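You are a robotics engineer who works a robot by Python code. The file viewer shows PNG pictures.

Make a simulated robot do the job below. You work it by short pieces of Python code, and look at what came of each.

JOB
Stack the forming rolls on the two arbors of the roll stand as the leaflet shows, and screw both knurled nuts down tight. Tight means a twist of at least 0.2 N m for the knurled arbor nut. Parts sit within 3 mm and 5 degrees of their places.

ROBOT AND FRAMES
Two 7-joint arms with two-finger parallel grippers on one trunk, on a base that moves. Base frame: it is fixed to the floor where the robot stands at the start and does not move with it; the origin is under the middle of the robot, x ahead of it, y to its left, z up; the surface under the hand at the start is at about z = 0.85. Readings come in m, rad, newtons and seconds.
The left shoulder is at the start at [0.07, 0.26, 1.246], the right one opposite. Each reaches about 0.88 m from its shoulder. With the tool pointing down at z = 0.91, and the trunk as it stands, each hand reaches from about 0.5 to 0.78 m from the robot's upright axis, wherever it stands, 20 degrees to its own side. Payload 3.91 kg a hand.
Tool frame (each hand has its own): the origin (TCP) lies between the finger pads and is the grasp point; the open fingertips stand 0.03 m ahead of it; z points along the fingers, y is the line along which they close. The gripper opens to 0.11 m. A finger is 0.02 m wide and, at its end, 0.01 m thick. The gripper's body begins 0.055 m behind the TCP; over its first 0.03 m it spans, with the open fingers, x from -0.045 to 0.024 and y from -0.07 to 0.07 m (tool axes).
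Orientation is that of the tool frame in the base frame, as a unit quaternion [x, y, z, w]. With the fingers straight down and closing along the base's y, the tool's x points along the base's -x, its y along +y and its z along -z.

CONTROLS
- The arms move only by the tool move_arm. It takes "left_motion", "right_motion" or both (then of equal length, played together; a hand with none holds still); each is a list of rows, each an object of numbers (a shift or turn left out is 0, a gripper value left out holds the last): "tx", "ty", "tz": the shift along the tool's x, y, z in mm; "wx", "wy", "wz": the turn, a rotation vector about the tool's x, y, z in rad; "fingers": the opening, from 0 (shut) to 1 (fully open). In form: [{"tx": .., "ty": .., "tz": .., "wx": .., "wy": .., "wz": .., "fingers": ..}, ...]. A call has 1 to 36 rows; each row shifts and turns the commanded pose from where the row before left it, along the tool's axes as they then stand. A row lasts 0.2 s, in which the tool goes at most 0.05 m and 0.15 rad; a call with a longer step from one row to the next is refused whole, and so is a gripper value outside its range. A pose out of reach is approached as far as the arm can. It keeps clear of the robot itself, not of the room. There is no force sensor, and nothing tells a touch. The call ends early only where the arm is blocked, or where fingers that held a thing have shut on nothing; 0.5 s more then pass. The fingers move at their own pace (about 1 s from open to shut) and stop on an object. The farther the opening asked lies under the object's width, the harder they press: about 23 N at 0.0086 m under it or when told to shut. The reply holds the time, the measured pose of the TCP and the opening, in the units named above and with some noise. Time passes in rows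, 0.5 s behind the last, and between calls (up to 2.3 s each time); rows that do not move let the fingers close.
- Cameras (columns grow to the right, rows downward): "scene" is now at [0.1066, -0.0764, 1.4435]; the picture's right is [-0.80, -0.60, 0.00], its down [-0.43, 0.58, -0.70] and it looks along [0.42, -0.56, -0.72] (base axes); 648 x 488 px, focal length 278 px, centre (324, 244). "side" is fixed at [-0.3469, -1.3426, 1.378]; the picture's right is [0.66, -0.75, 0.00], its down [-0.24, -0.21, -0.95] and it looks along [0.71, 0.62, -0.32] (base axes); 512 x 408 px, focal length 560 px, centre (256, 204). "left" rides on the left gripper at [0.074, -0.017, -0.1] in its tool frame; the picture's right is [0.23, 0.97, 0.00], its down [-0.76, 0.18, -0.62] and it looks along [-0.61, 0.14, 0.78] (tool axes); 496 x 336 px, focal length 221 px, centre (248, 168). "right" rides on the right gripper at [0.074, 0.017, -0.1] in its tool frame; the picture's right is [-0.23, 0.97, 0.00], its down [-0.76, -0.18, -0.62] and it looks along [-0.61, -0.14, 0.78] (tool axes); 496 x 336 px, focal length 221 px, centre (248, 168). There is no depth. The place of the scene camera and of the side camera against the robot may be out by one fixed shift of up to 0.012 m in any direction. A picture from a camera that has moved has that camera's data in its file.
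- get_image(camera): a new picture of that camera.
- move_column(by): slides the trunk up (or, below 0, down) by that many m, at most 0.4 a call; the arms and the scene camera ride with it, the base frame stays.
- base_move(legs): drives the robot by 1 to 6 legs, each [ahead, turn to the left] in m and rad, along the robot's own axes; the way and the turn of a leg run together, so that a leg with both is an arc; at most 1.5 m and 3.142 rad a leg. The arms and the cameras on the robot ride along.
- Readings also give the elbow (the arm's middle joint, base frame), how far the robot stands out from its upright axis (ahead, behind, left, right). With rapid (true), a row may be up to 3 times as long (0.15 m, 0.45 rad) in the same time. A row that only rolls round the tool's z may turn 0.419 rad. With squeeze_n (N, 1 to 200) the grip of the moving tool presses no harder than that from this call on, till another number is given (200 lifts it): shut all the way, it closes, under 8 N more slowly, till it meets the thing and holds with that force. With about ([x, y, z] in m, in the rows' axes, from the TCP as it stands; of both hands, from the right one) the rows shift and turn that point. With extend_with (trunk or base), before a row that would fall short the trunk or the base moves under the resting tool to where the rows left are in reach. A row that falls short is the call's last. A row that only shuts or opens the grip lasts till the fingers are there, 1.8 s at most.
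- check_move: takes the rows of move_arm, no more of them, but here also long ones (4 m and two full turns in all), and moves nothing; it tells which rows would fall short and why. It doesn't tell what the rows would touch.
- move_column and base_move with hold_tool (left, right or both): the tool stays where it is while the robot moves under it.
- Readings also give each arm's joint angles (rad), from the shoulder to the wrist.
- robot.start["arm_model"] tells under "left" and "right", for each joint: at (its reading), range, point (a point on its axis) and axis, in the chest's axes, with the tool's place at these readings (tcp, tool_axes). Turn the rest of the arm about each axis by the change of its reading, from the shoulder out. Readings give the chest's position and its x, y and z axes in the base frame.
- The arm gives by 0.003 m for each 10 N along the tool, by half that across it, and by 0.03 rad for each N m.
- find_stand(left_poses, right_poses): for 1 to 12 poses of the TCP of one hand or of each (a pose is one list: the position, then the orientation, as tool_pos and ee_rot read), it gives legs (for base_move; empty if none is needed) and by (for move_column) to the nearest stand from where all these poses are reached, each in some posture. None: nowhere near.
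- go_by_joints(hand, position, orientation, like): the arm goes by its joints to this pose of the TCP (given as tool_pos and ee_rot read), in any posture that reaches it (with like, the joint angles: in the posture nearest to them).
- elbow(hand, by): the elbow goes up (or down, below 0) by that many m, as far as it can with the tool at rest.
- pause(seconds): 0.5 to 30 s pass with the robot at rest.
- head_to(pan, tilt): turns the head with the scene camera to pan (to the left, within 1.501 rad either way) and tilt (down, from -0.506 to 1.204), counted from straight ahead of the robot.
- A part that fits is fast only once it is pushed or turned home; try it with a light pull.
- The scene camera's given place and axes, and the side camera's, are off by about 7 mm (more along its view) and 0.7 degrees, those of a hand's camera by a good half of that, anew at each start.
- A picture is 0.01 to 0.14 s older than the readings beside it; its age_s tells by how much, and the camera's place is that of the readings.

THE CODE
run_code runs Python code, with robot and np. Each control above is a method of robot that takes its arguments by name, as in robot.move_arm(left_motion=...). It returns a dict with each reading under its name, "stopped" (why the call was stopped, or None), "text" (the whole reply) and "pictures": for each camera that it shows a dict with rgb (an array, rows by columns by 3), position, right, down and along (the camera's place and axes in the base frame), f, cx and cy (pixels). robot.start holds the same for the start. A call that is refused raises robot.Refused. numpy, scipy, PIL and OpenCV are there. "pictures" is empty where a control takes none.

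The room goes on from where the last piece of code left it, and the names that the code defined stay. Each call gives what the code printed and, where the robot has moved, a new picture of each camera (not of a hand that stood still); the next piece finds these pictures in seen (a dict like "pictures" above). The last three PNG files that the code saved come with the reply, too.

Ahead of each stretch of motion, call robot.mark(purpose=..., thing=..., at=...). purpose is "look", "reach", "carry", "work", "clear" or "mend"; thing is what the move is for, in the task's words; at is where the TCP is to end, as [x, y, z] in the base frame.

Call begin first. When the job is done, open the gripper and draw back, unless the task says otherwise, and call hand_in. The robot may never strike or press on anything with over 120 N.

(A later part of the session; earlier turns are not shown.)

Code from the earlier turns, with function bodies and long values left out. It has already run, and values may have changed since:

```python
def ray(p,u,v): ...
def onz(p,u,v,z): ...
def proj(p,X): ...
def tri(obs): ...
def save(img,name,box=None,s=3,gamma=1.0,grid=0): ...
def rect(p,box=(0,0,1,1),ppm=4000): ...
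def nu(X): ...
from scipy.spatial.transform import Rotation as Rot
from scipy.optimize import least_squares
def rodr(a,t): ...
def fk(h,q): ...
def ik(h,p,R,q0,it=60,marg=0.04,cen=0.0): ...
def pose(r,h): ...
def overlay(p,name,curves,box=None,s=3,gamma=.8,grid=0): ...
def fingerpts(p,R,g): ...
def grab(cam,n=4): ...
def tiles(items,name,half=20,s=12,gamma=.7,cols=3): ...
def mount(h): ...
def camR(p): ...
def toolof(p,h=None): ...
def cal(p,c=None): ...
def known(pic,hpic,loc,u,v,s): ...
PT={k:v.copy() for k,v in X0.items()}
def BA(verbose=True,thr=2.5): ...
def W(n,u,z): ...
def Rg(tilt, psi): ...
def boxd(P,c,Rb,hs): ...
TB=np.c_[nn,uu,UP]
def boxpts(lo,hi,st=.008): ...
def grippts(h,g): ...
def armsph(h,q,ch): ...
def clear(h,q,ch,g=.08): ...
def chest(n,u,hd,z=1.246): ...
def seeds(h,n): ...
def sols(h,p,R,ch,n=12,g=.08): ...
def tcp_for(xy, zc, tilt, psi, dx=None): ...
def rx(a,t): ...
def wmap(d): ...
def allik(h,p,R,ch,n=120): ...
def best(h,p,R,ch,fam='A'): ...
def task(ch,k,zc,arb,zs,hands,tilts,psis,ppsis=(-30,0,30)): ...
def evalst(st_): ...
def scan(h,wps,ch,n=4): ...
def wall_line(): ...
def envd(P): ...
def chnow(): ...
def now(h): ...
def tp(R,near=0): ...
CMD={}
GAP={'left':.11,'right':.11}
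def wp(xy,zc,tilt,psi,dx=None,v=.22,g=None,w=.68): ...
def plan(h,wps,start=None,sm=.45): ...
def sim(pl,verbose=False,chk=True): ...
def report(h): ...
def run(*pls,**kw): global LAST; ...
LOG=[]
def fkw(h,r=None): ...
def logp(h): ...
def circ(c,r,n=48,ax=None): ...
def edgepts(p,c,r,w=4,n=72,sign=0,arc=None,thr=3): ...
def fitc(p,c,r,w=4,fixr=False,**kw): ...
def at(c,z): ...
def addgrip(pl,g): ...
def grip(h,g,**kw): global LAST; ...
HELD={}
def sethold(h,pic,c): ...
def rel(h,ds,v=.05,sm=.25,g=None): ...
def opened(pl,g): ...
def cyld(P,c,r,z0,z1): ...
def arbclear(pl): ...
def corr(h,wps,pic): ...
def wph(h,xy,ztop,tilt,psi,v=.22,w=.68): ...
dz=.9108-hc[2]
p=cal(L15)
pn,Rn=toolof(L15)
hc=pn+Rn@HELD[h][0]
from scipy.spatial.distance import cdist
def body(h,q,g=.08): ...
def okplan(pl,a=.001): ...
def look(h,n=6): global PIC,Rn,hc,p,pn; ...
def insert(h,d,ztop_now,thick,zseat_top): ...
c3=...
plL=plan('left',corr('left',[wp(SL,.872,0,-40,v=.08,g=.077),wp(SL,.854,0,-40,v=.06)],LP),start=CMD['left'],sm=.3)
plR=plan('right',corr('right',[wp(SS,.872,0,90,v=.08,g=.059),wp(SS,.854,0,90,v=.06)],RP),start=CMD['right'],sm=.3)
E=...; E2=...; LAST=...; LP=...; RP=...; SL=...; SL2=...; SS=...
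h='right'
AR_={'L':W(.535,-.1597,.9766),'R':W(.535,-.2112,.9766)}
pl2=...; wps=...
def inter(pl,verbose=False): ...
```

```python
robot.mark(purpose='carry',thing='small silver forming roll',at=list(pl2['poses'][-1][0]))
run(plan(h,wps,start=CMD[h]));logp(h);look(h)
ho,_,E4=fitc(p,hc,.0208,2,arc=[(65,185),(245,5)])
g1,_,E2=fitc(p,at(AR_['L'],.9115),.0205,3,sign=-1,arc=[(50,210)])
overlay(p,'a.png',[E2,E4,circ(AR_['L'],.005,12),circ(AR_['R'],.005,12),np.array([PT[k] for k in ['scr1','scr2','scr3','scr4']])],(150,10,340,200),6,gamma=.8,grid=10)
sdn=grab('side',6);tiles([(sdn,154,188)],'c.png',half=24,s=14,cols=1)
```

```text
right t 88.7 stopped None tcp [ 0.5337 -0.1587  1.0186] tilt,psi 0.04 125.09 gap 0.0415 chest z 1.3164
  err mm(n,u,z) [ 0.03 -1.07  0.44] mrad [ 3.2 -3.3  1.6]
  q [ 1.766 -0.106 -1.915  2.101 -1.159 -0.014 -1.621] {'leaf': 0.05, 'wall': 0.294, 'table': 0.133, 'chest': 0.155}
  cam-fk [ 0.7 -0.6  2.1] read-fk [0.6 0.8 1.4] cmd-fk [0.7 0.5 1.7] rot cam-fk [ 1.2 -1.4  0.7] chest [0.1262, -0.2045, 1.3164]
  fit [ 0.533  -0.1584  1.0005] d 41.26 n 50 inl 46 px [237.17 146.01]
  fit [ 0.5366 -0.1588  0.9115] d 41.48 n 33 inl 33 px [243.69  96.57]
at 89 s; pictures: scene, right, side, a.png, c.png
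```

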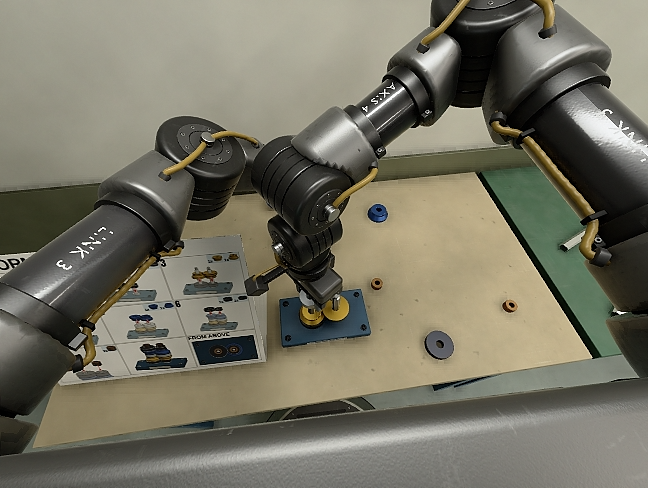

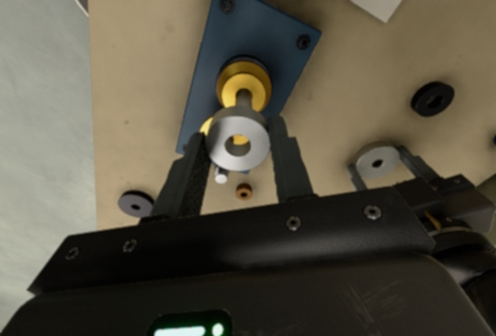

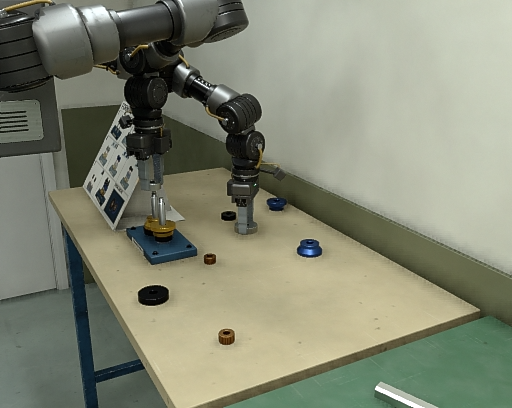

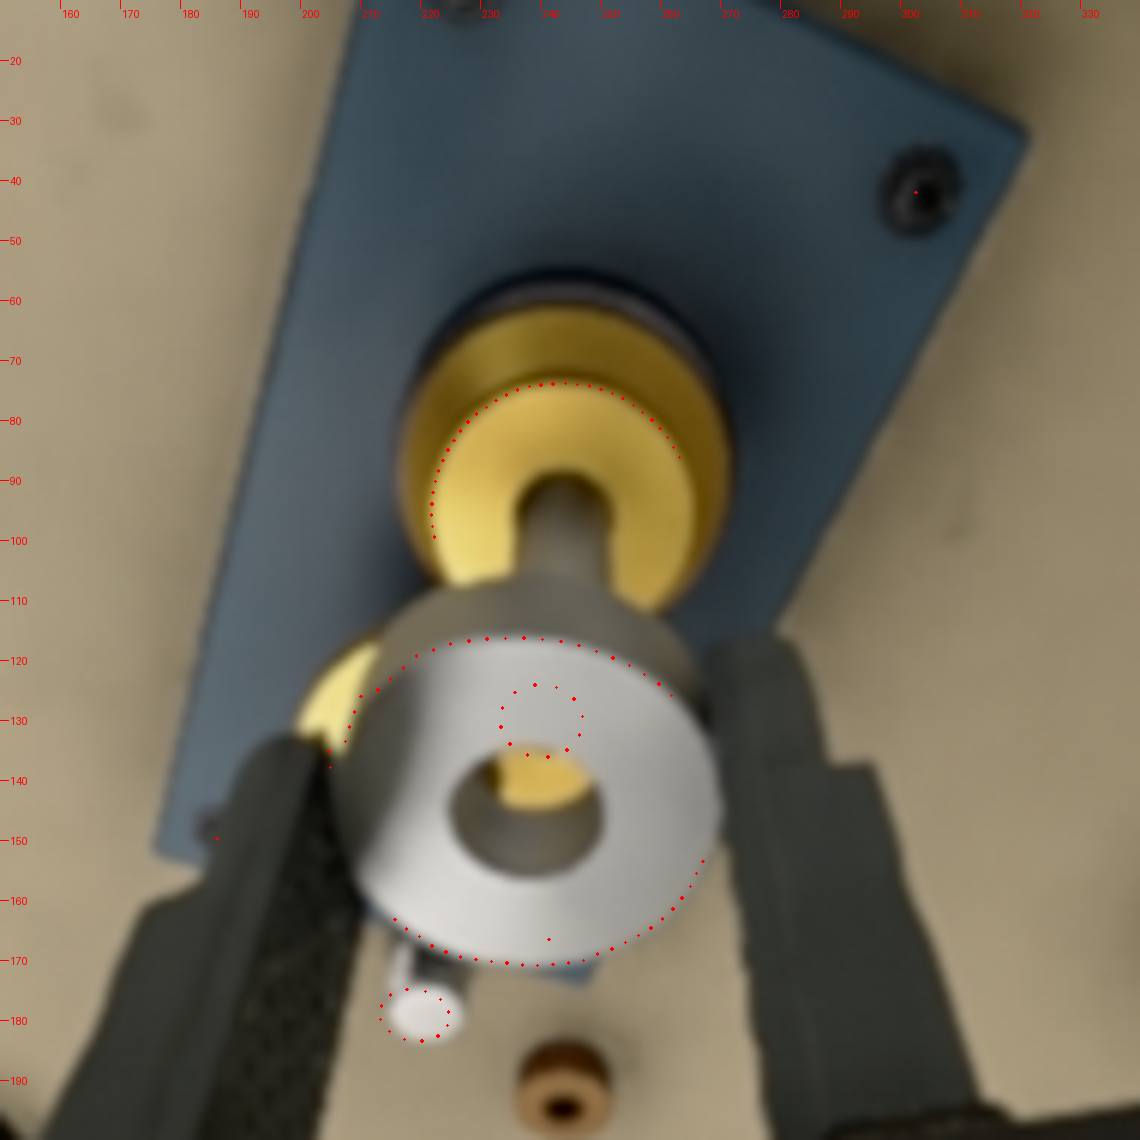

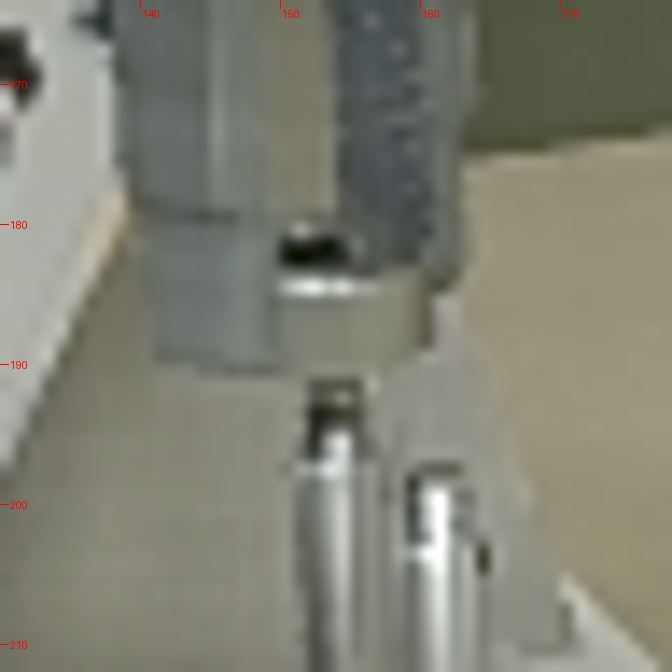

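```python
tR,_,E=fitc(p,AR_['R'],.005,3,sign=-1)
d=(tR+W(0,.0515,0)+g1)/2-(hc+ho)/2;d[2]=0;print(TB.T@d)
run(rel(h,[d+[0,0,-.004],d+[0,0,-.017]],.04));look(h)
t2,_,E1=fitc(p,at(hc,.9766),.005,2.5)
tR,_,E=fitc(p,tR,.005,3,sign=-1)
print(nu(hc),np.round(TB.T@(t2-hc)*1000,2),np.round(TB.T@(tR+W(0,.0515,0)-hc)*1000,2))
overlay(p,'a.png',[E1,E,(circ(hc,.008,12),(0,0,255))],(195,100,285,205),9,gamma=.8,grid=10)
```

```text
fit [ 0.5365 -0.2102  0.9766] d 10.24 n 72 inl 68 px [221.08 178.99]
[ 0.00336249 -0.0003988   0.        ]
right t 89.9 stopped None tcp [ 0.5365 -0.1607  1.0036] tilt,psi 0.08 124.95 gap 0.0415 chest z 1.3164
  err mm(n,u,z) [-0.56 -2.68  2.51] mrad [ 3.1 -1.9 -0.9]
  q [ 1.731 -0.106 -1.946  2.073 -1.15  -0.047 -1.653] {'leaf': 0.05, 'wall': 0.291, 'table': 0.116, 'chest': 0.159}
  fit [ 0.5361 -0.1617  0.9766] d 9.13 n 72 inl 45 px [237.44 140.41]
  fit [ 0.5356 -0.2126  0.9766] d 10.34 n 72 inl 69 px [215.13 190.35]
[ 0.5361 -0.1603  0.9856] [-0.05 -1.39 -8.97] [-0.56 -0.72 -8.97]
at 90 s; pictures: scene, right, side, a.png
```

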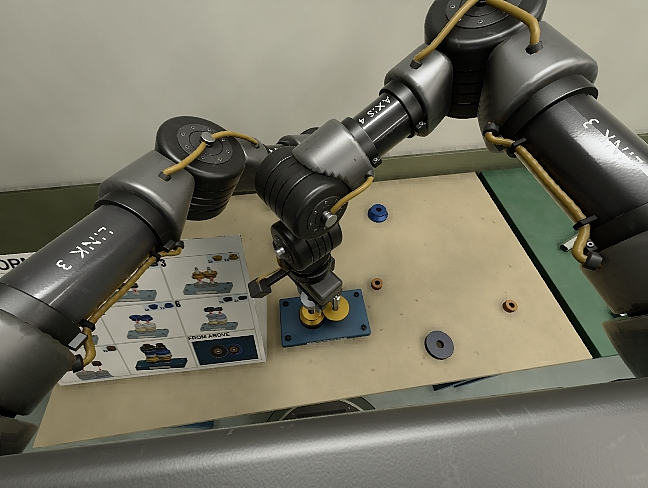

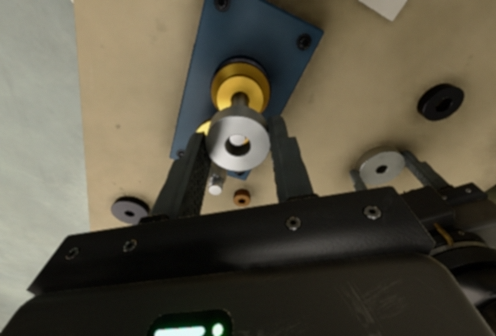

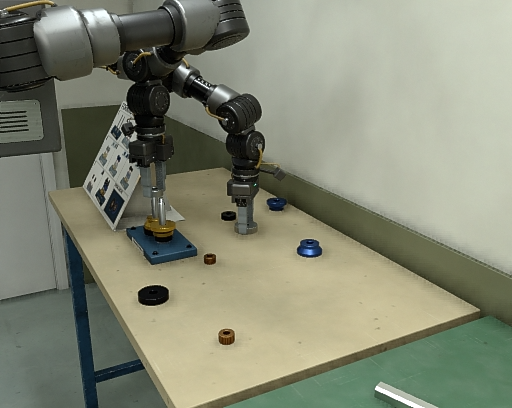

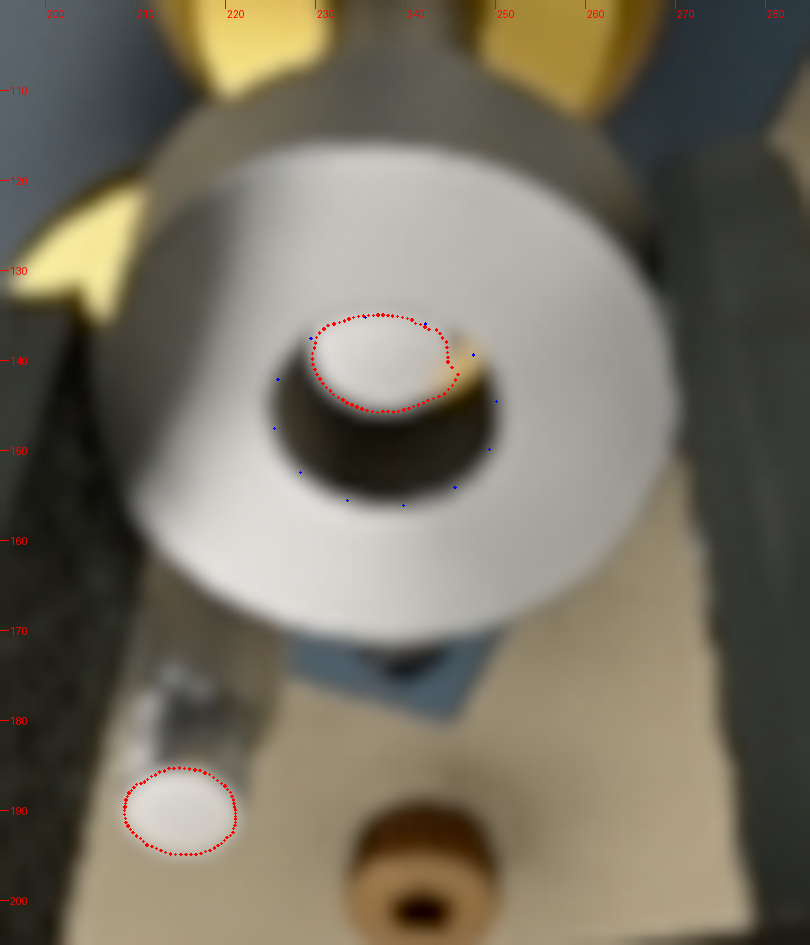

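```python
def fuse(pic):
    h=pic['cam'];Lg=[l for l in LOG if l[0]==h]
    off=np.mean([(l[1]+l[5])/2-l[3] for l in Lg],0);ro=np.mean([Rot.from_matrix(l[2]@l[4].T).as_rotvec() for l in Lg],0)
    pf,Rf=fkw(h);U,_,Vt=np.linalg.svd(Rf);Rf=Rot.from_rotvec(ro).as_matrix()@U@Vt;pf=pf+off
    pc,Rc=toolof(pic);pf=pf+.25*(pc-pf);Rf=Rot.from_rotvec(.25*Rot.from_matrix(Rc@Rf.T).as_rotvec()).as_matrix()@Rf
    t,M=mount(h);q=dict(pic);q['position']=pf+Rf@t;q['right'],q['down'],q['along']=(Rf@M).T;q.pop('_R',None);return q
def look(h,n=6):
    global PIC,p,hc,pn,Rn
    PIC=fuse(grab(h,n));p=cal(PIC);pn,Rn=toolof(PIC);hc=pn+Rn@HELD[h][0] if h in HELD else None
logp(h);look(h);tR,_,E=fitc(p,tR,.005,4,sign=-1);d=tR+W(0,.0515,0)-hc;print(nu(hc),TB.T@d);d[2]=0
assert np.linalg.norm(d)<.0013
dz=.9267-hc[2]
run(rel(h,[d+[0,0,-.002],d+[0,0,-.013],d+[0,0,dz+.005],d+[0,0,dz]],[.02,.025,.07,.025]));logp(h);look(h);print(nu(hc))
overlay(p,'a.png',[circ(hc,.0207)],(130,20,330,220),5,gamma=.7,grid=10)
save(grab('side',4),'c.png',(110,160,210,270),9,gamma=.7,grid=10)
```

```text
cam-fk [-0.5 -1.5  3.6] read-fk [ 0.9 -0.9  1.9] cmd-fk [0.  1.1 1.1] rot cam-fk [ 1.   1.  -2.5] chest [0.1263, -0.2046, 1.3164]
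  fit [ 0.5353 -0.2096  0.9766] d 10.13 n 72 inl 65 px [215.15 190.38]
[ 0.5362 -0.1597  0.9832] [-0.00090246  0.00158362 -0.00659894]
Traceback (most recent call last):
  File "code54", line 12, in <module>
    assert np.linalg.norm(d)<.0013
           ^^^^^^^^^^^^^^^^^^^^^^^
AssertionError
at 90 s; pictures: none, as the robot has not moved
```

```python
AL0=W(.5358,-.1590,.9766);AR0=AL0-W(0,.0515,0)
def locate(p,feats,zs=.002):
    # feats: (centre, radius, radius sigma mm, edge pts)
    def res(x):
        t=x[:3];o=[t[2]/zs]
        for i,(c,r,sr,E) in enumerate(feats):
            X=np.array([onz(p,u,v,c[2]+t[2]) for u,v in E])
            o+=list((np.linalg.norm(X[:,:2]-c[:2]-t[:2],axis=1)-r-x[3+i])/.00025)+[x[3+i]/sr*1000]
        return np.array(o)
    s=least_squares(res,np.zeros(3+len(feats)),x_scale=.001,loss='cauchy',f_scale=1.5)
    print('  stand shift',np.round(TB.T@s.x[:3]*1000,2),'sd',np.round(np.sqrt(np.diag(np.linalg.inv(s.jac.T@s.jac)))[:3]*1000,2),'dr',np.round(s.x[3:]*1000,2));return s.x[:3]
tR,_,ER=fitc(p,tR,.005,3,sign=-1)
tL,_,EL=fitc(p,at(hc,.9766),.005,2.5,fixr=True,sign=-1,arc=[(185,330)])
g1,_,EG=fitc(p,at(AL0,.9115),.0205,3,sign=-1,arc=[(30,210)])
t=locate(p,[(AR0,.0051,.1,ER),(AL0,.0051,.1,EL),(at(AL0,.9115),.0207,.2,EG)])
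print(TB.T@(AL0+t-hc)*1000)
t=locate(p,[(AR0,.0051,.1,ER),(AL0,.0051,.1,EL)])
print(TB.T@(AL0+t-hc)*1000)
overlay(p,'a.png',[EL,ER,EG],(195,60,285,205),7,gamma=.8,grid=10)
sdn=grab('side',8);overlay(cal(sdn),'b.png',[circ(hc,.0207,24),circ(hc-[0,0,.015],.0207,24),circ(AR0,.005,8)],(135,175,175,210),20)
```

```text
fit [ 0.5353 -0.2096  0.9766] d 10.14 n 72 inl 68 px [215.16 190.36]
  fit [ 0.5355 -0.159   0.9766] d 10.00 n 30 inl 30 px [237.43 139.44]
  fit [ 0.5354 -0.1584  0.9115] d 41.12 n 37 inl 37 px [240.02 100.4 ]
  stand shift [-0.31  0.21 -0.69] sd [0.04 0.17 0.19] dr [ 0.01  0.41 -0.01]
[-0.70771771  0.92205909 -7.2869907 ]
  stand shift [-0.07 -1.21 -2.13] sd [0.08 0.34 0.36] dr [0.06 0.01]
[-0.47250507 -0.49682826 -8.72501084]
at 90 s; pictures: a.png, b.png
```

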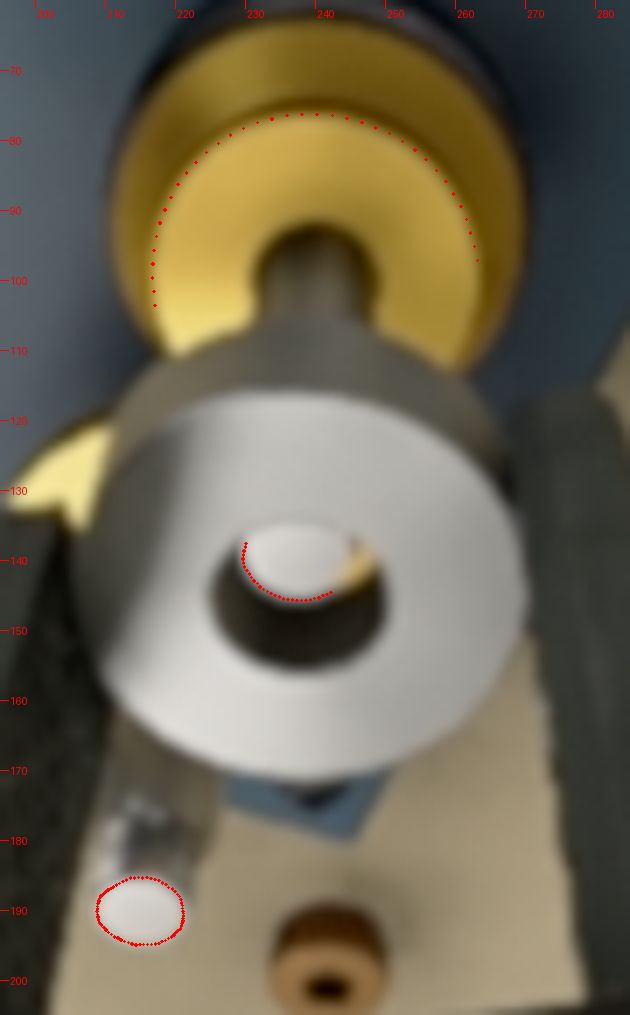

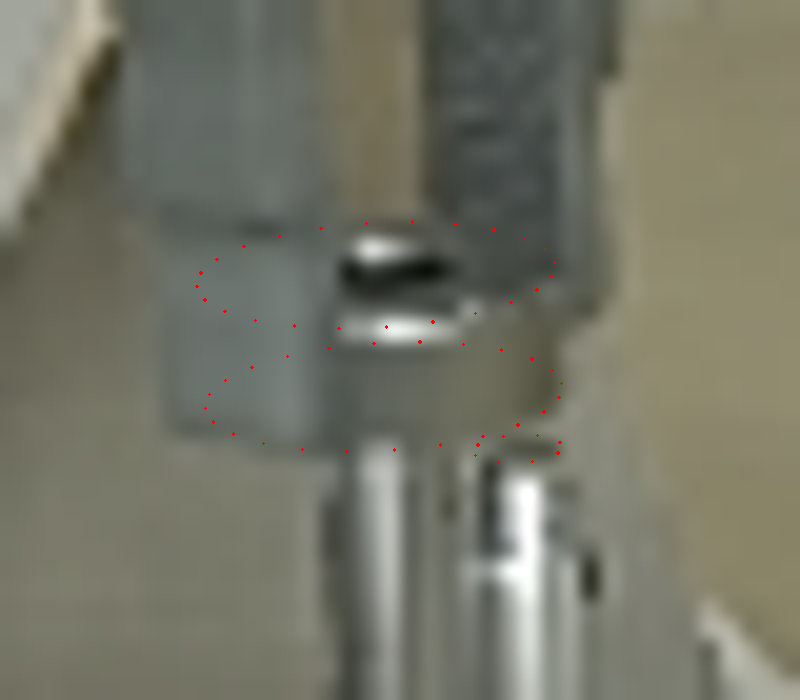

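```python
d=W(-.00065,.0006,0);dz=.9263-hc[2]
run(rel(h,[d+[0,0,-.002],d+[0,0,-.012],d+[0,0,dz+.005],d+[0,0,dz]],[.02,.025,.07,.025]));logp(h);look(h);print(nu(hc))
overlay(p,'a.png',[circ(hc,.0207)],(130,20,330,220),5,gamma=.7,grid=10)
save(grab('side',4),'c.png',(110,160,210,270),9,gamma=.7,grid=10)
```

```text
right t 91.6 stopped None tcp [ 0.5363 -0.159   0.9458] tilt,psi 0.07 124.98 gap 0.0415 chest z 1.3165
  err mm(n,u,z) [-0.07 -1.58  1.55] mrad [ 1.9 -0.4 -0.4]
  q [ 1.607 -0.127 -2.037  1.984 -1.121 -0.152 -1.723] {'leaf': 0.034, 'wall': 0.29, 'table': 0.06, 'chest': 0.16}
  cam-fk [-0.4 -0.5  2.3] read-fk [-0.1 -0.4  1.6] cmd-fk [-0.3  1.1  0.7] rot cam-fk [ 1.5  0.9 -0.7] chest [0.126, -0.2045, 1.3165]
[ 0.5359 -0.1588  0.9264]
at 92 s; pictures: scene, right, side, a.png, c.png
```

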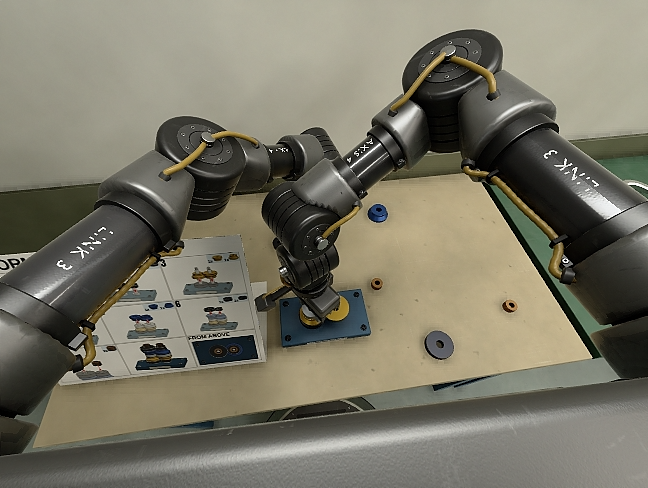

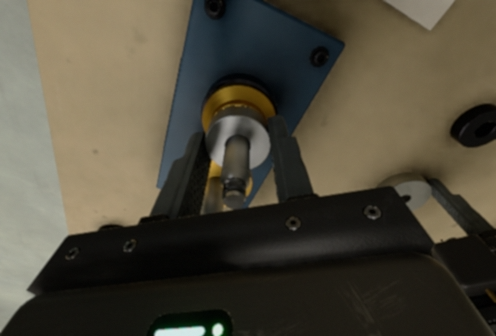

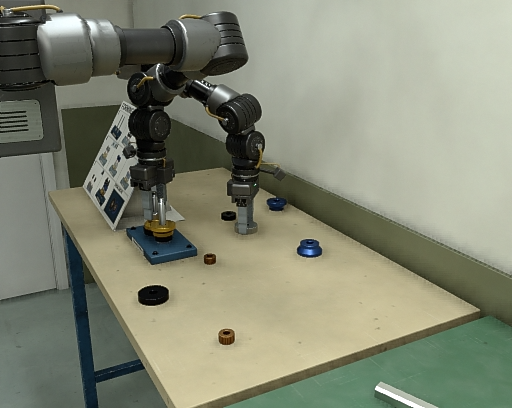

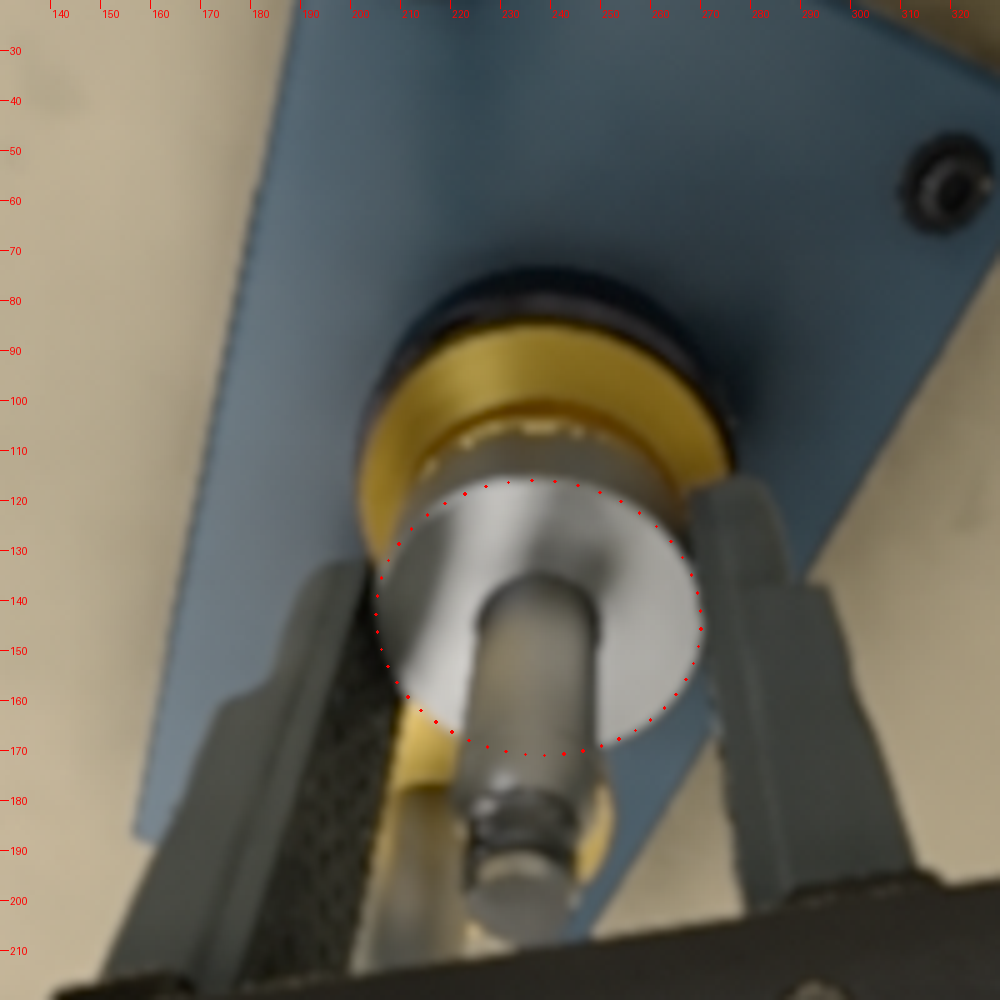

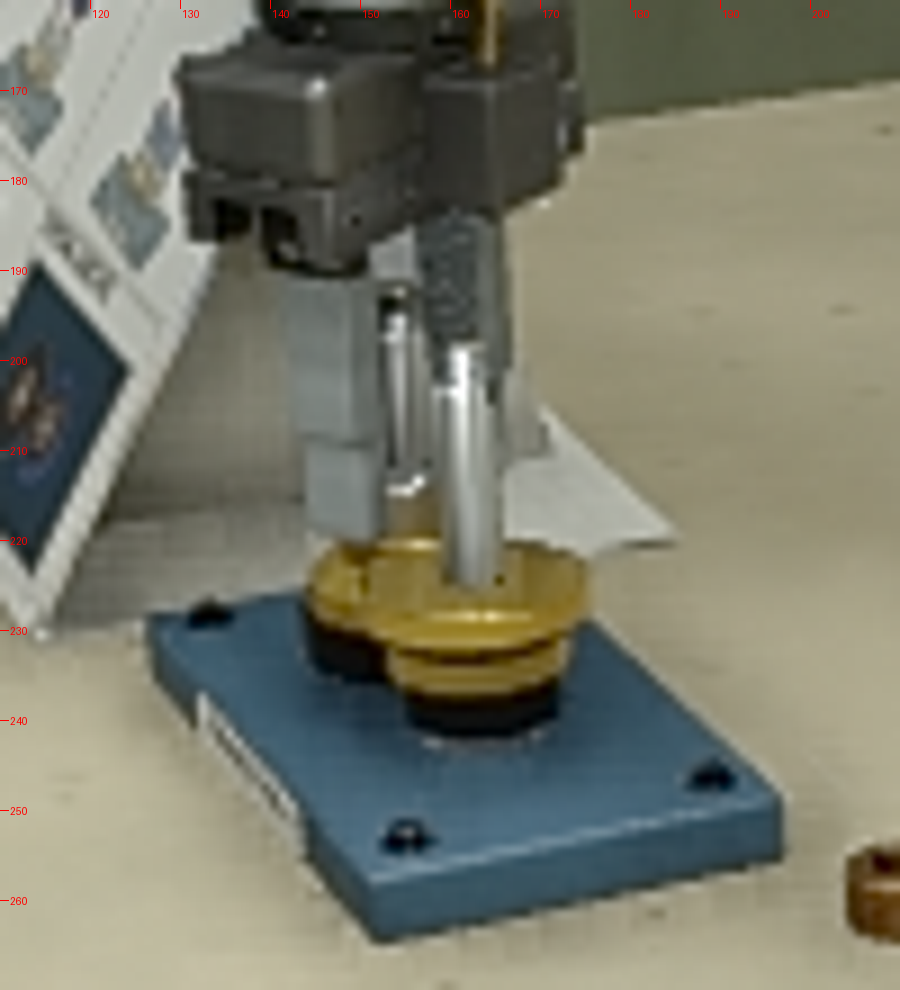

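```python
h='right';GAP[h]=.054
pl=opened(rel(h,[[0,0,.076]],.18,.3),.054)
assert arbclear(pl)>.003
robot.mark(purpose='clear',thing='small silver forming roll',at=list(pl['poses'][-1][0]))
run(pl)
BA_=PT['blueA'].copy()
pl=plan(h,[wp(W(.55,-.23,0),1.005,0,108),wp(W(.66,-.40,0),.98,0,55),wp(W(.81,-.40,0),.925,0,5,g=.062),wp(BA_,.896,0,-5,v=.12)],start=CMD[h])
if okplan(pl,.008):
    robot.mark(purpose='reach',thing='blue forming roll, wide side down',at=list(tcp_for(BA_,.868,0,-5)[0]))
    run(pl);logp(h);look(h);RP=PIC
    BA_,r2,E2=fitc(p,BA_,.0082,5,sign=1)
    overlay(p,'a.png',[E2,circ(BA_,.0225),circ(at(BA_,.85),.029)],(150,40,350,190),6,gamma=.6,grid=10)
h='left';look(h);LP=PIC
wps=corr(h,[wph(h,hc,.91,0,-40,.14),wph(h,W(.69,-.205,0),1.005,0,-58),wph(h,AR0,1.016,0,-90,.17),wph(h,AR0,1.0,0,-90,.06)],LP)
pl2=plan(h,wps+corr(h,[wph(h,AR0,.927,0,-90,.12)],LP),start=CMD[h]);pl2['gap']=.059
print(okplan(pl2))
```

```text
arbor clearance [18 18 18 19]
right t 93.3 stopped None tcp [ 0.5367 -0.1599  1.0208] tilt,psi -0.03 124.95 gap 0.0545 chest z 1.3157
  err mm(n,u,z) [ 0.35 -2.44  0.57] mrad [ 0.9 -2.1 -0.9]
  q [ 1.78  -0.101 -1.911  2.096 -1.155  0.003 -1.628] {'leaf': 0.05, 'wall': 0.294, 'table': 0.137, 'chest': 0.158}
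sim 20 rows {'leaf': 0.058, 'wall': 0.036, 'table': 0.041, 'chest': 0.16, 'err': -0.0} [ 1.51  0.22 -2.04  0.94 -1.14  0.23 -0.74]
every row is in reach
arbor clearance [ 20  21  26  37  54  73  96 121 145 167 183 197 204 211 221 236 250 260 265]
other arm 0.026 leaf/wall 0.036
sim 16 rows {'leaf': 0.074, 'wall': 0.105, 'table': 0.008, 'chest': 0.16, 'err': -0.0} [ 1.59 -0.24 -1.99  1.83 -1.16 -0.09 -1.05]
left hand would fall short: row 7, 8, 9, 10, 11 (row 7: the arm would meet the other arm; short by 0.029 m and 0.105 rad; the last pose is in reach with the trunk moved by -0.45 m; with extend_with the robot looks for a place from which the rows are in reach)
arbor clearance [142 133 121 117  93  63  35  25  25  26  22  21  21  21  21]
other arm -0.081 leaf/wall 0.074
False
at 93 s; pictures: scene, right, side
```

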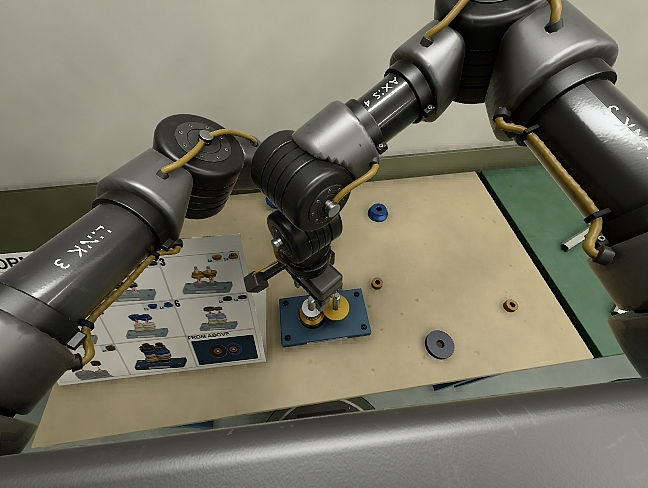

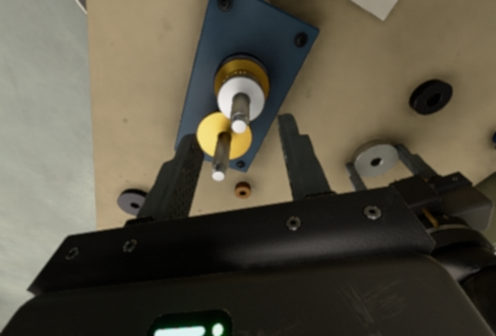

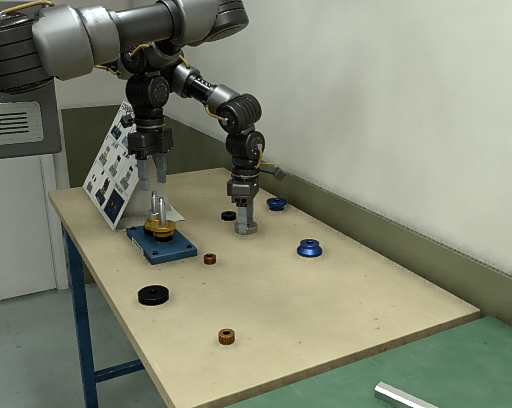

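```python
h='right'
pl=plan(h,[wp(W(.545,-.23,0),1.005,0,108),wp(W(.65,-.42,0),.98,0,50),wp(W(.80,-.42,0),.925,0,-10,g=.062),wp(BA_+W(0,-.004,0),.896,0,-25,v=.12)],start=CMD[h])
inter(pl,True)
if okplan(pl,.008):
    robot.mark(purpose='reach',thing='blue forming roll, wide side down',at=list(tcp_for(BA_,.868,0,-25)[0]))
    run(pl);logp(h);look(h);RP=PIC
    BA_,r2,E2=fitc(p,BA_,.0082,5,sign=1)
    overlay(p,'a.png',[E2,circ(BA_,.0225),circ(at(BA_,.85),.029)],(150,40,350,190),6,gamma=.6,grid=10)
    h='left';look(h);LP=PIC
    wps=corr(h,[wph(h,hc,.91,0,-40,.14),wph(h,W(.69,-.20,0),1.005,0,-52),wph(h,AR0,1.016,0,-90,.17),wph(h,AR0,1.0,0,-90,.06)],LP)
    pl2=plan(h,wps+corr(h,[wph(h,AR0,.927,0,-90,.12)],LP),start=CMD[h]);pl2['gap']=.059
    print(okplan(pl2))
```

```text
16 11 0.046 [ 0.5372 -0.1652  1.2118] [ 0.6594 -0.0862  1.2174]
16 11 0.056 [ 0.5397 -0.1861  1.2161] [ 0.6594 -0.0862  1.2174]
16 12 0.07 [ 0.545  -0.2167  1.2211] [ 0.68   -0.115   1.2011]
398 12 0.07 [ 0.5741 -0.1441  1.1571] [ 0.68   -0.115   1.2011]
398 13 0.061 [ 0.6004 -0.1732  1.1546] [ 0.7007 -0.1438  1.1848]
389 13 0.053 [ 0.6224 -0.1892  1.1413] [ 0.7007 -0.1438  1.1848]
389 14 0.043 [ 0.65   -0.2206  1.138 ] [ 0.7214 -0.1726  1.1685]
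389 15 0.038 [ 0.6766 -0.2538  1.1347] [ 0.7421 -0.2014  1.1522]
378 15 0.048 [ 0.6894 -0.2788  1.1314] [ 0.7421 -0.2014  1.1522]
362 15 0.062 [ 0.7037 -0.3017  1.1281] [ 0.7421 -0.2014  1.1522]
362 15 0.083 [ 0.7309 -0.3288  1.1237] [ 0.7421 -0.2014  1.1522]
362 15 0.103 [ 0.759  -0.3472  1.1177] [ 0.7421 -0.2014  1.1522]
362 16 0.119 [ 0.7868 -0.3599  1.1108] [ 0.7605 -0.1947  1.0772]
361 168 0.119 [ 0.6935 -0.3655  1.0004] [ 0.7407 -0.256   0.9971]
361 168 0.11 [ 0.7199 -0.3641  0.9934] [ 0.7407 -0.256   0.9971]
360 168 0.108 [ 0.7465 -0.3637  1.0057] [ 0.7407 -0.256   0.9971]
317 168 0.11 [ 0.7491 -0.366   0.9987] [ 0.7407 -0.256   0.9971]
19 168 0.109 [ 0.7427 -0.3568  1.0392] [ 0.7407 -0.256   0.9971]
19 168 0.1 [ 0.768  -0.347   1.0296] [ 0.7407 -0.256   0.9971]
73 398 0.088 [ 0.8124 -0.3406  1.0173] [ 0.8417 -0.258   1.0122]
51 398 0.074 [ 0.8118 -0.3259  1.008 ] [ 0.8417 -0.258   1.0122]
19 398 0.069 [ 0.8099 -0.3191  1.0046] [ 0.8417 -0.258   1.0122]
other arm 0.038 leaf/wall 0.048
sim 22 rows {'leaf': 0.058, 'wall': 0.048, 'table': 0.041, 'chest': 0.159, 'err': -0.0} [ 1.5   0.23 -2.01  0.93 -1.16  0.21 -0.42]
every row is in reach
arbor clearance [ 20  22  28  39  57  76  99 123 147 170 187 199 207 209 215 224 238 253 267 278 285]
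other arm 0.038 leaf/wall 0.048
right t 98.2 stopped None tcp [ 0.8263 -0.3935  0.9271] tilt,psi 0.15 -24.95 gap 0.0605 chest z 1.3162
  err mm(n,u,z) [ 0.84 -0.95  1.1 ] mrad [ 3.5 -4.5  0.8]
  q [ 1.492  0.234 -1.979  0.916 -1.175  0.192 -0.438] {'leaf': 0.33, 'wall': 0.047, 'table': 0.042, 'chest': 0.228}
  cam-fk [ 0.4 -1.3  0.8] read-fk [ 0.3 -1.5 -0.6] cmd-fk [-0.4 -0.4 -0.3] rot cam-fk [-0.1 -1.  -1.2] chest [0.1263, -0.2052, 1.3162]
  fit [ 0.8254 -0.3874  0.8742] d 15.86 n 72 inl 72 px [234.79 125.92]
sim 16 rows {'leaf': 0.075, 'wall': 0.105, 'table': 0.008, 'chest': 0.16, 'err': -0.0} [ 1.58 -0.24 -1.98  1.83 -1.17 -0.09 -1.06]
every row is in reach
arbor clearance [142 132 121 117  92  62  36  26  26  26  22  21  21  21  21]
other arm 0.057 leaf/wall 0.075
True
at 98 s; pictures: scene, right, side, a.png
```

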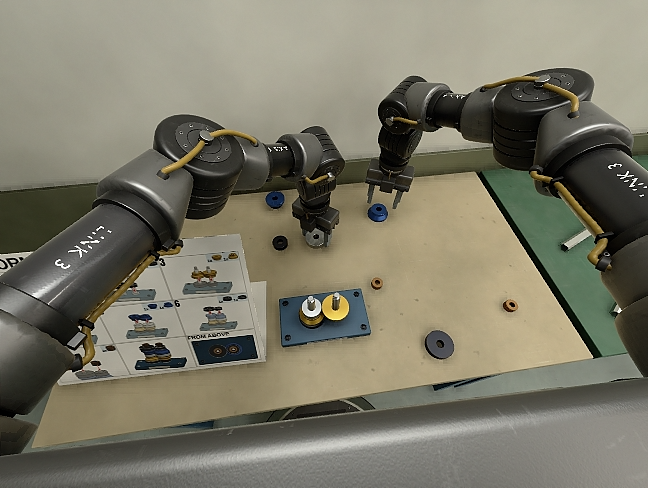

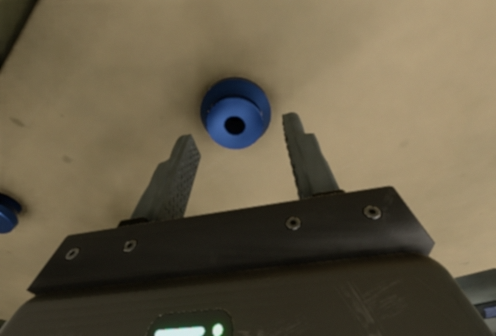

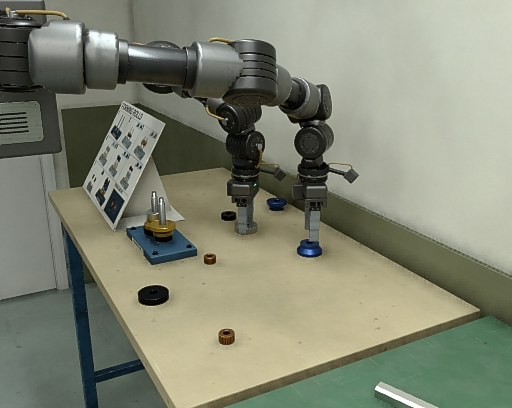

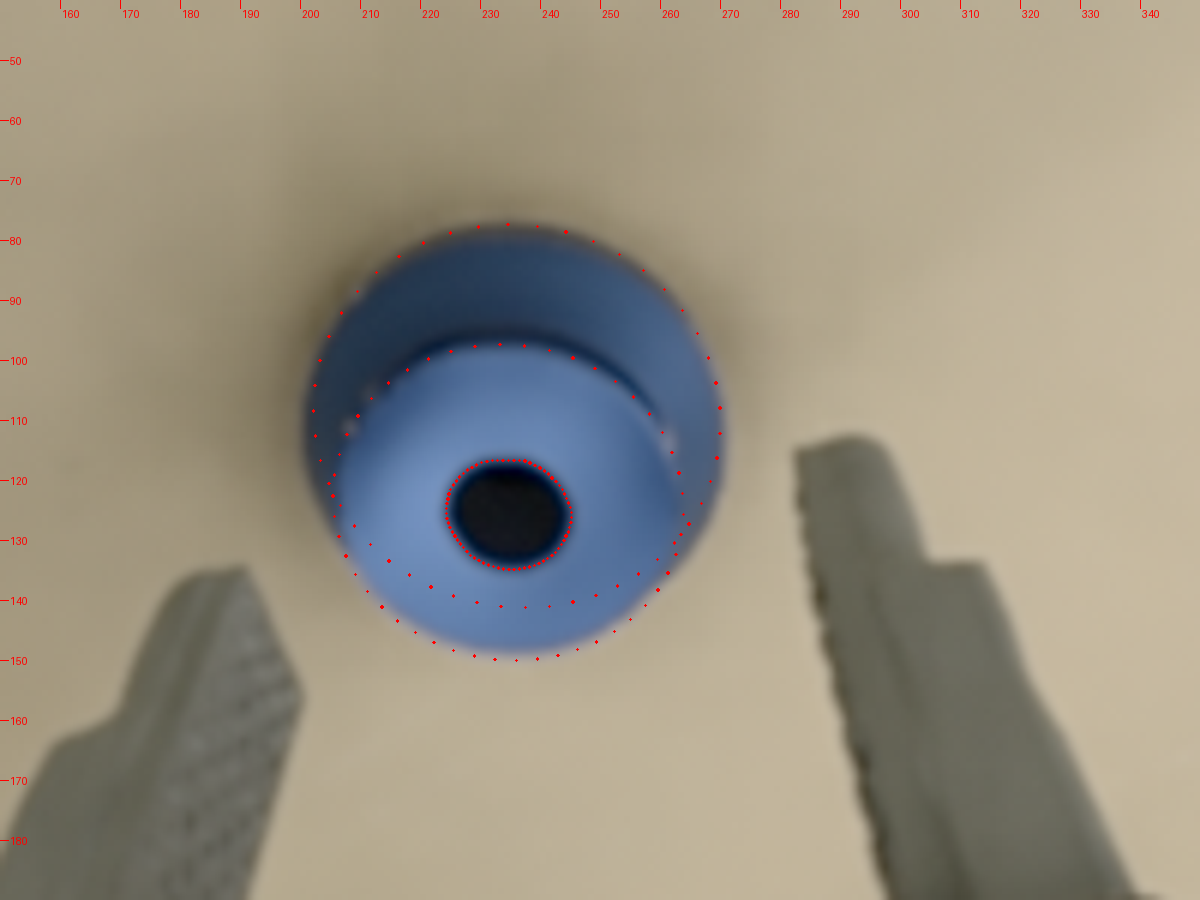

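```python
h='left'
robot.mark(purpose='carry',thing='large silver forming roll',at=list(pl2['poses'][-1][0]))
run(plan(h,wps,start=CMD[h]));logp(h);look(h)
ho,_,E4=fitc(p,hc,.0292,2,arc=[(30,150),(210,330)])
g1,_,E2=fitc(p,at(AR0,.9115),.0293,3,sign=-1,arc=[(185,355)])
print(TB.T@(g1-hc)*1000,TB.T@(g1-ho)*1000)
overlay(p,'a.png',[E2,E4,circ(AL0,.005,12),circ(AR0,.005,12),np.array([PT[k] for k in ['scr1','scr2','scr3','scr4']])],(160,10,350,200),6,gamma=.8,grid=10)
sdn=grab('side',6);tiles([(sdn,160,192)],'c.png',half=24,s=14,cols=1)
```

```text
left t 101.2 stopped None tcp [ 0.5347 -0.2101  1.0191] tilt,psi 0.03 -90.14 gap 0.0588 chest z 1.3158
  err mm(n,u,z) [-1.04  2.13 -1.24] mrad [-0.5 -1.2 -2.5]
  q [ 1.737 -0.206 -1.855  1.943 -1.216  0.038 -0.976] {'leaf': 0.11, 'wall': 0.287, 'table': 0.136, 'chest': 0.159}
  cam-fk [ 0.1  0.2 -0.9] read-fk [ 0.5  0.6 -0.2] cmd-fk [ 1.1 -2.   0.4] rot cam-fk [-0.  -1.   2.9] chest [0.1267, -0.2052, 1.3158]
  fit [ 0.5344 -0.2096  1.0001] d 57.87 n 50 inl 45 px [253.1  138.98]
  fit [ 0.5352 -0.2096  0.9115] d 59.46 n 34 inl 32 px [250.81  88.54]
[  0.69303824   0.51716626 -88.56194487] [  0.70699918   0.0204212  -88.56194487]
at 101 s; pictures: scene, left, side, a.png, c.png
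```

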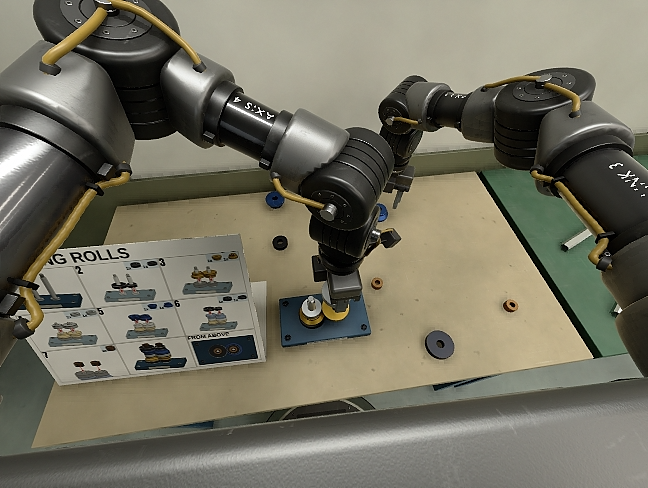

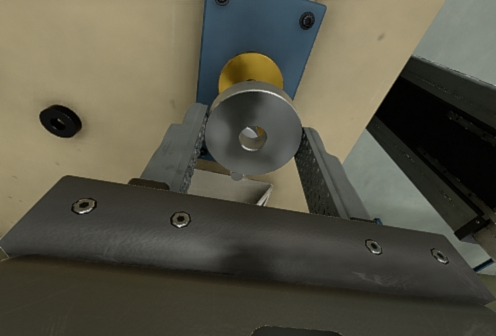

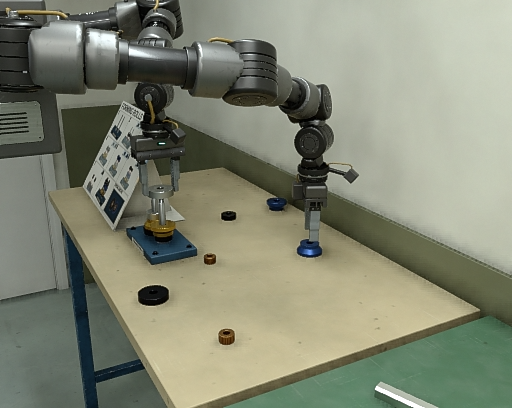

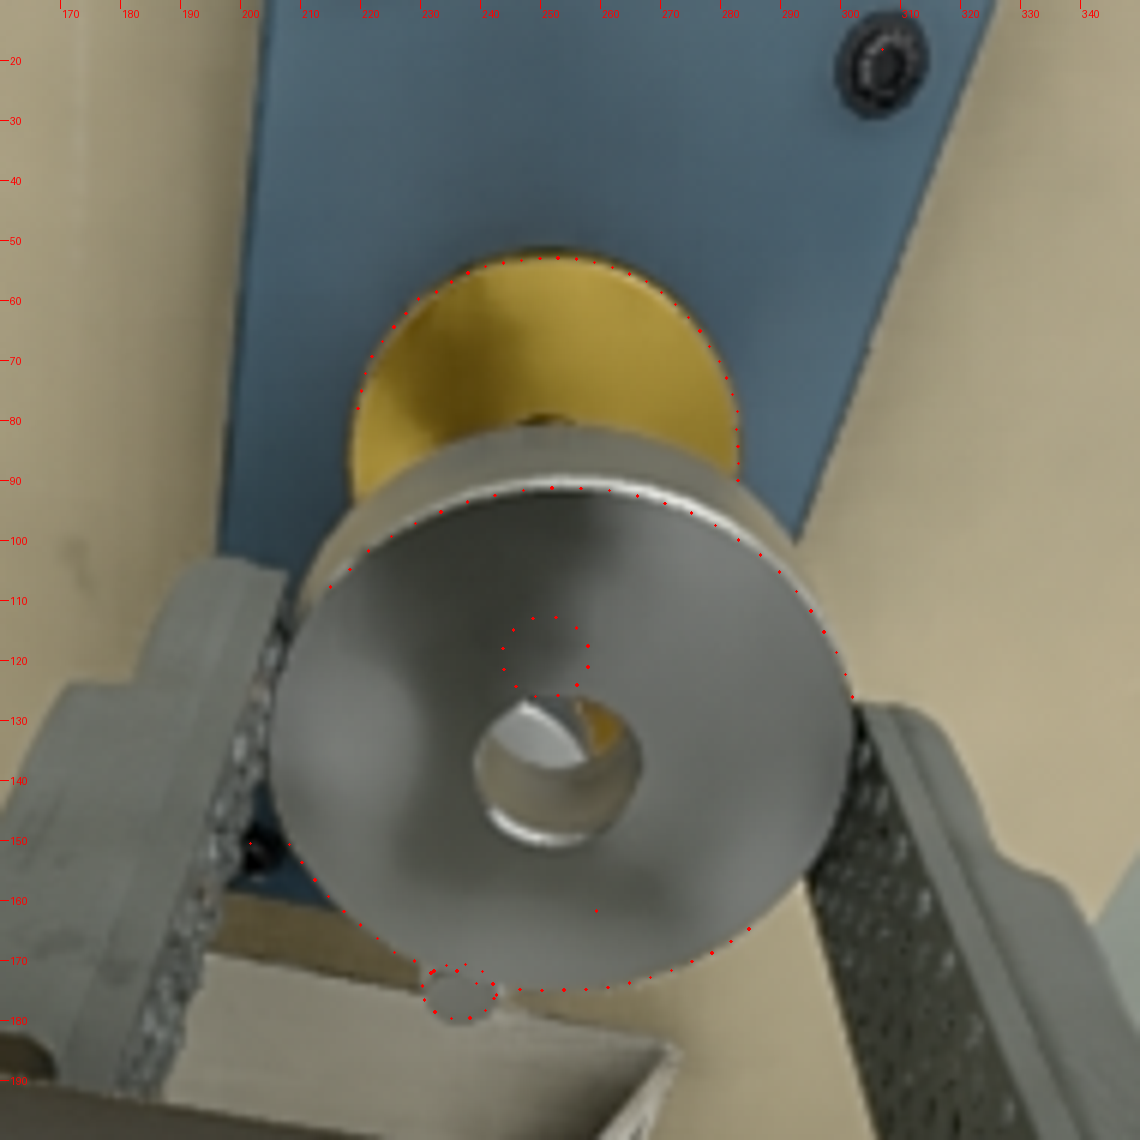

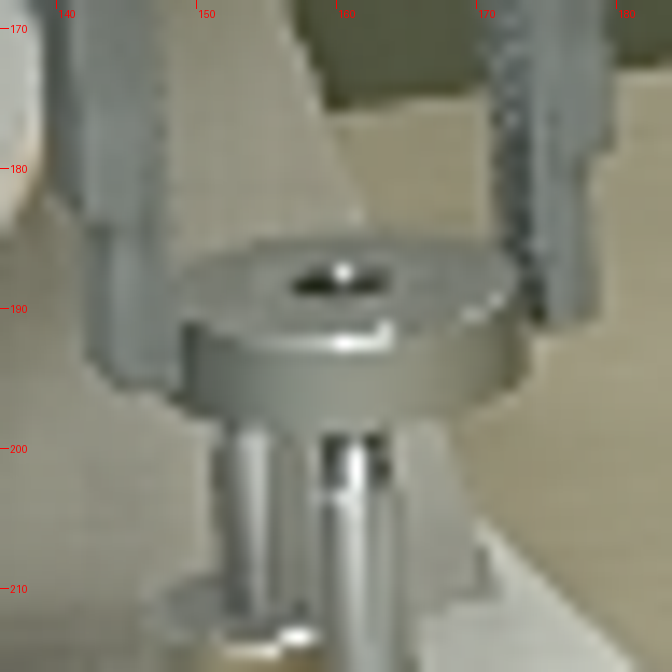

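```python
insert(h,W(.001,.0003,0),hc[2],.015,.9262)
overlay(p,'a.png',[circ(hc,.0292)],(150,20,350,220),5,gamma=.7,grid=10)
save(grab('side',4),'c.png',(110,160,210,270),9,gamma=.7,grid=10)
```

```text
left t 103.4 stopped None tcp [ 0.5359 -0.21    0.9483] tilt,psi 0.04 -90.08 gap 0.059 chest z 1.3141
  err mm(n,u,z) [-0.84  1.95  1.8 ] mrad [-0.7 -1.6 -1.4]
  q [ 1.59  -0.23  -1.981  1.843 -1.164 -0.091 -1.056] {'leaf': 0.11, 'wall': 0.287, 'table': 0.063, 'chest': 0.161}
  cam-fk [-0.1  0.4 -0.1] read-fk [0.8 0.1 1.2] cmd-fk [ 0.8 -1.5 -1.9] rot cam-fk [ 0.3 -1.9  1.9] chest [0.1254, -0.2051, 1.3141]
top [ 0.5358 -0.2102  0.9287]
at 103 s; pictures: scene, left, side, a.png, c.png
```

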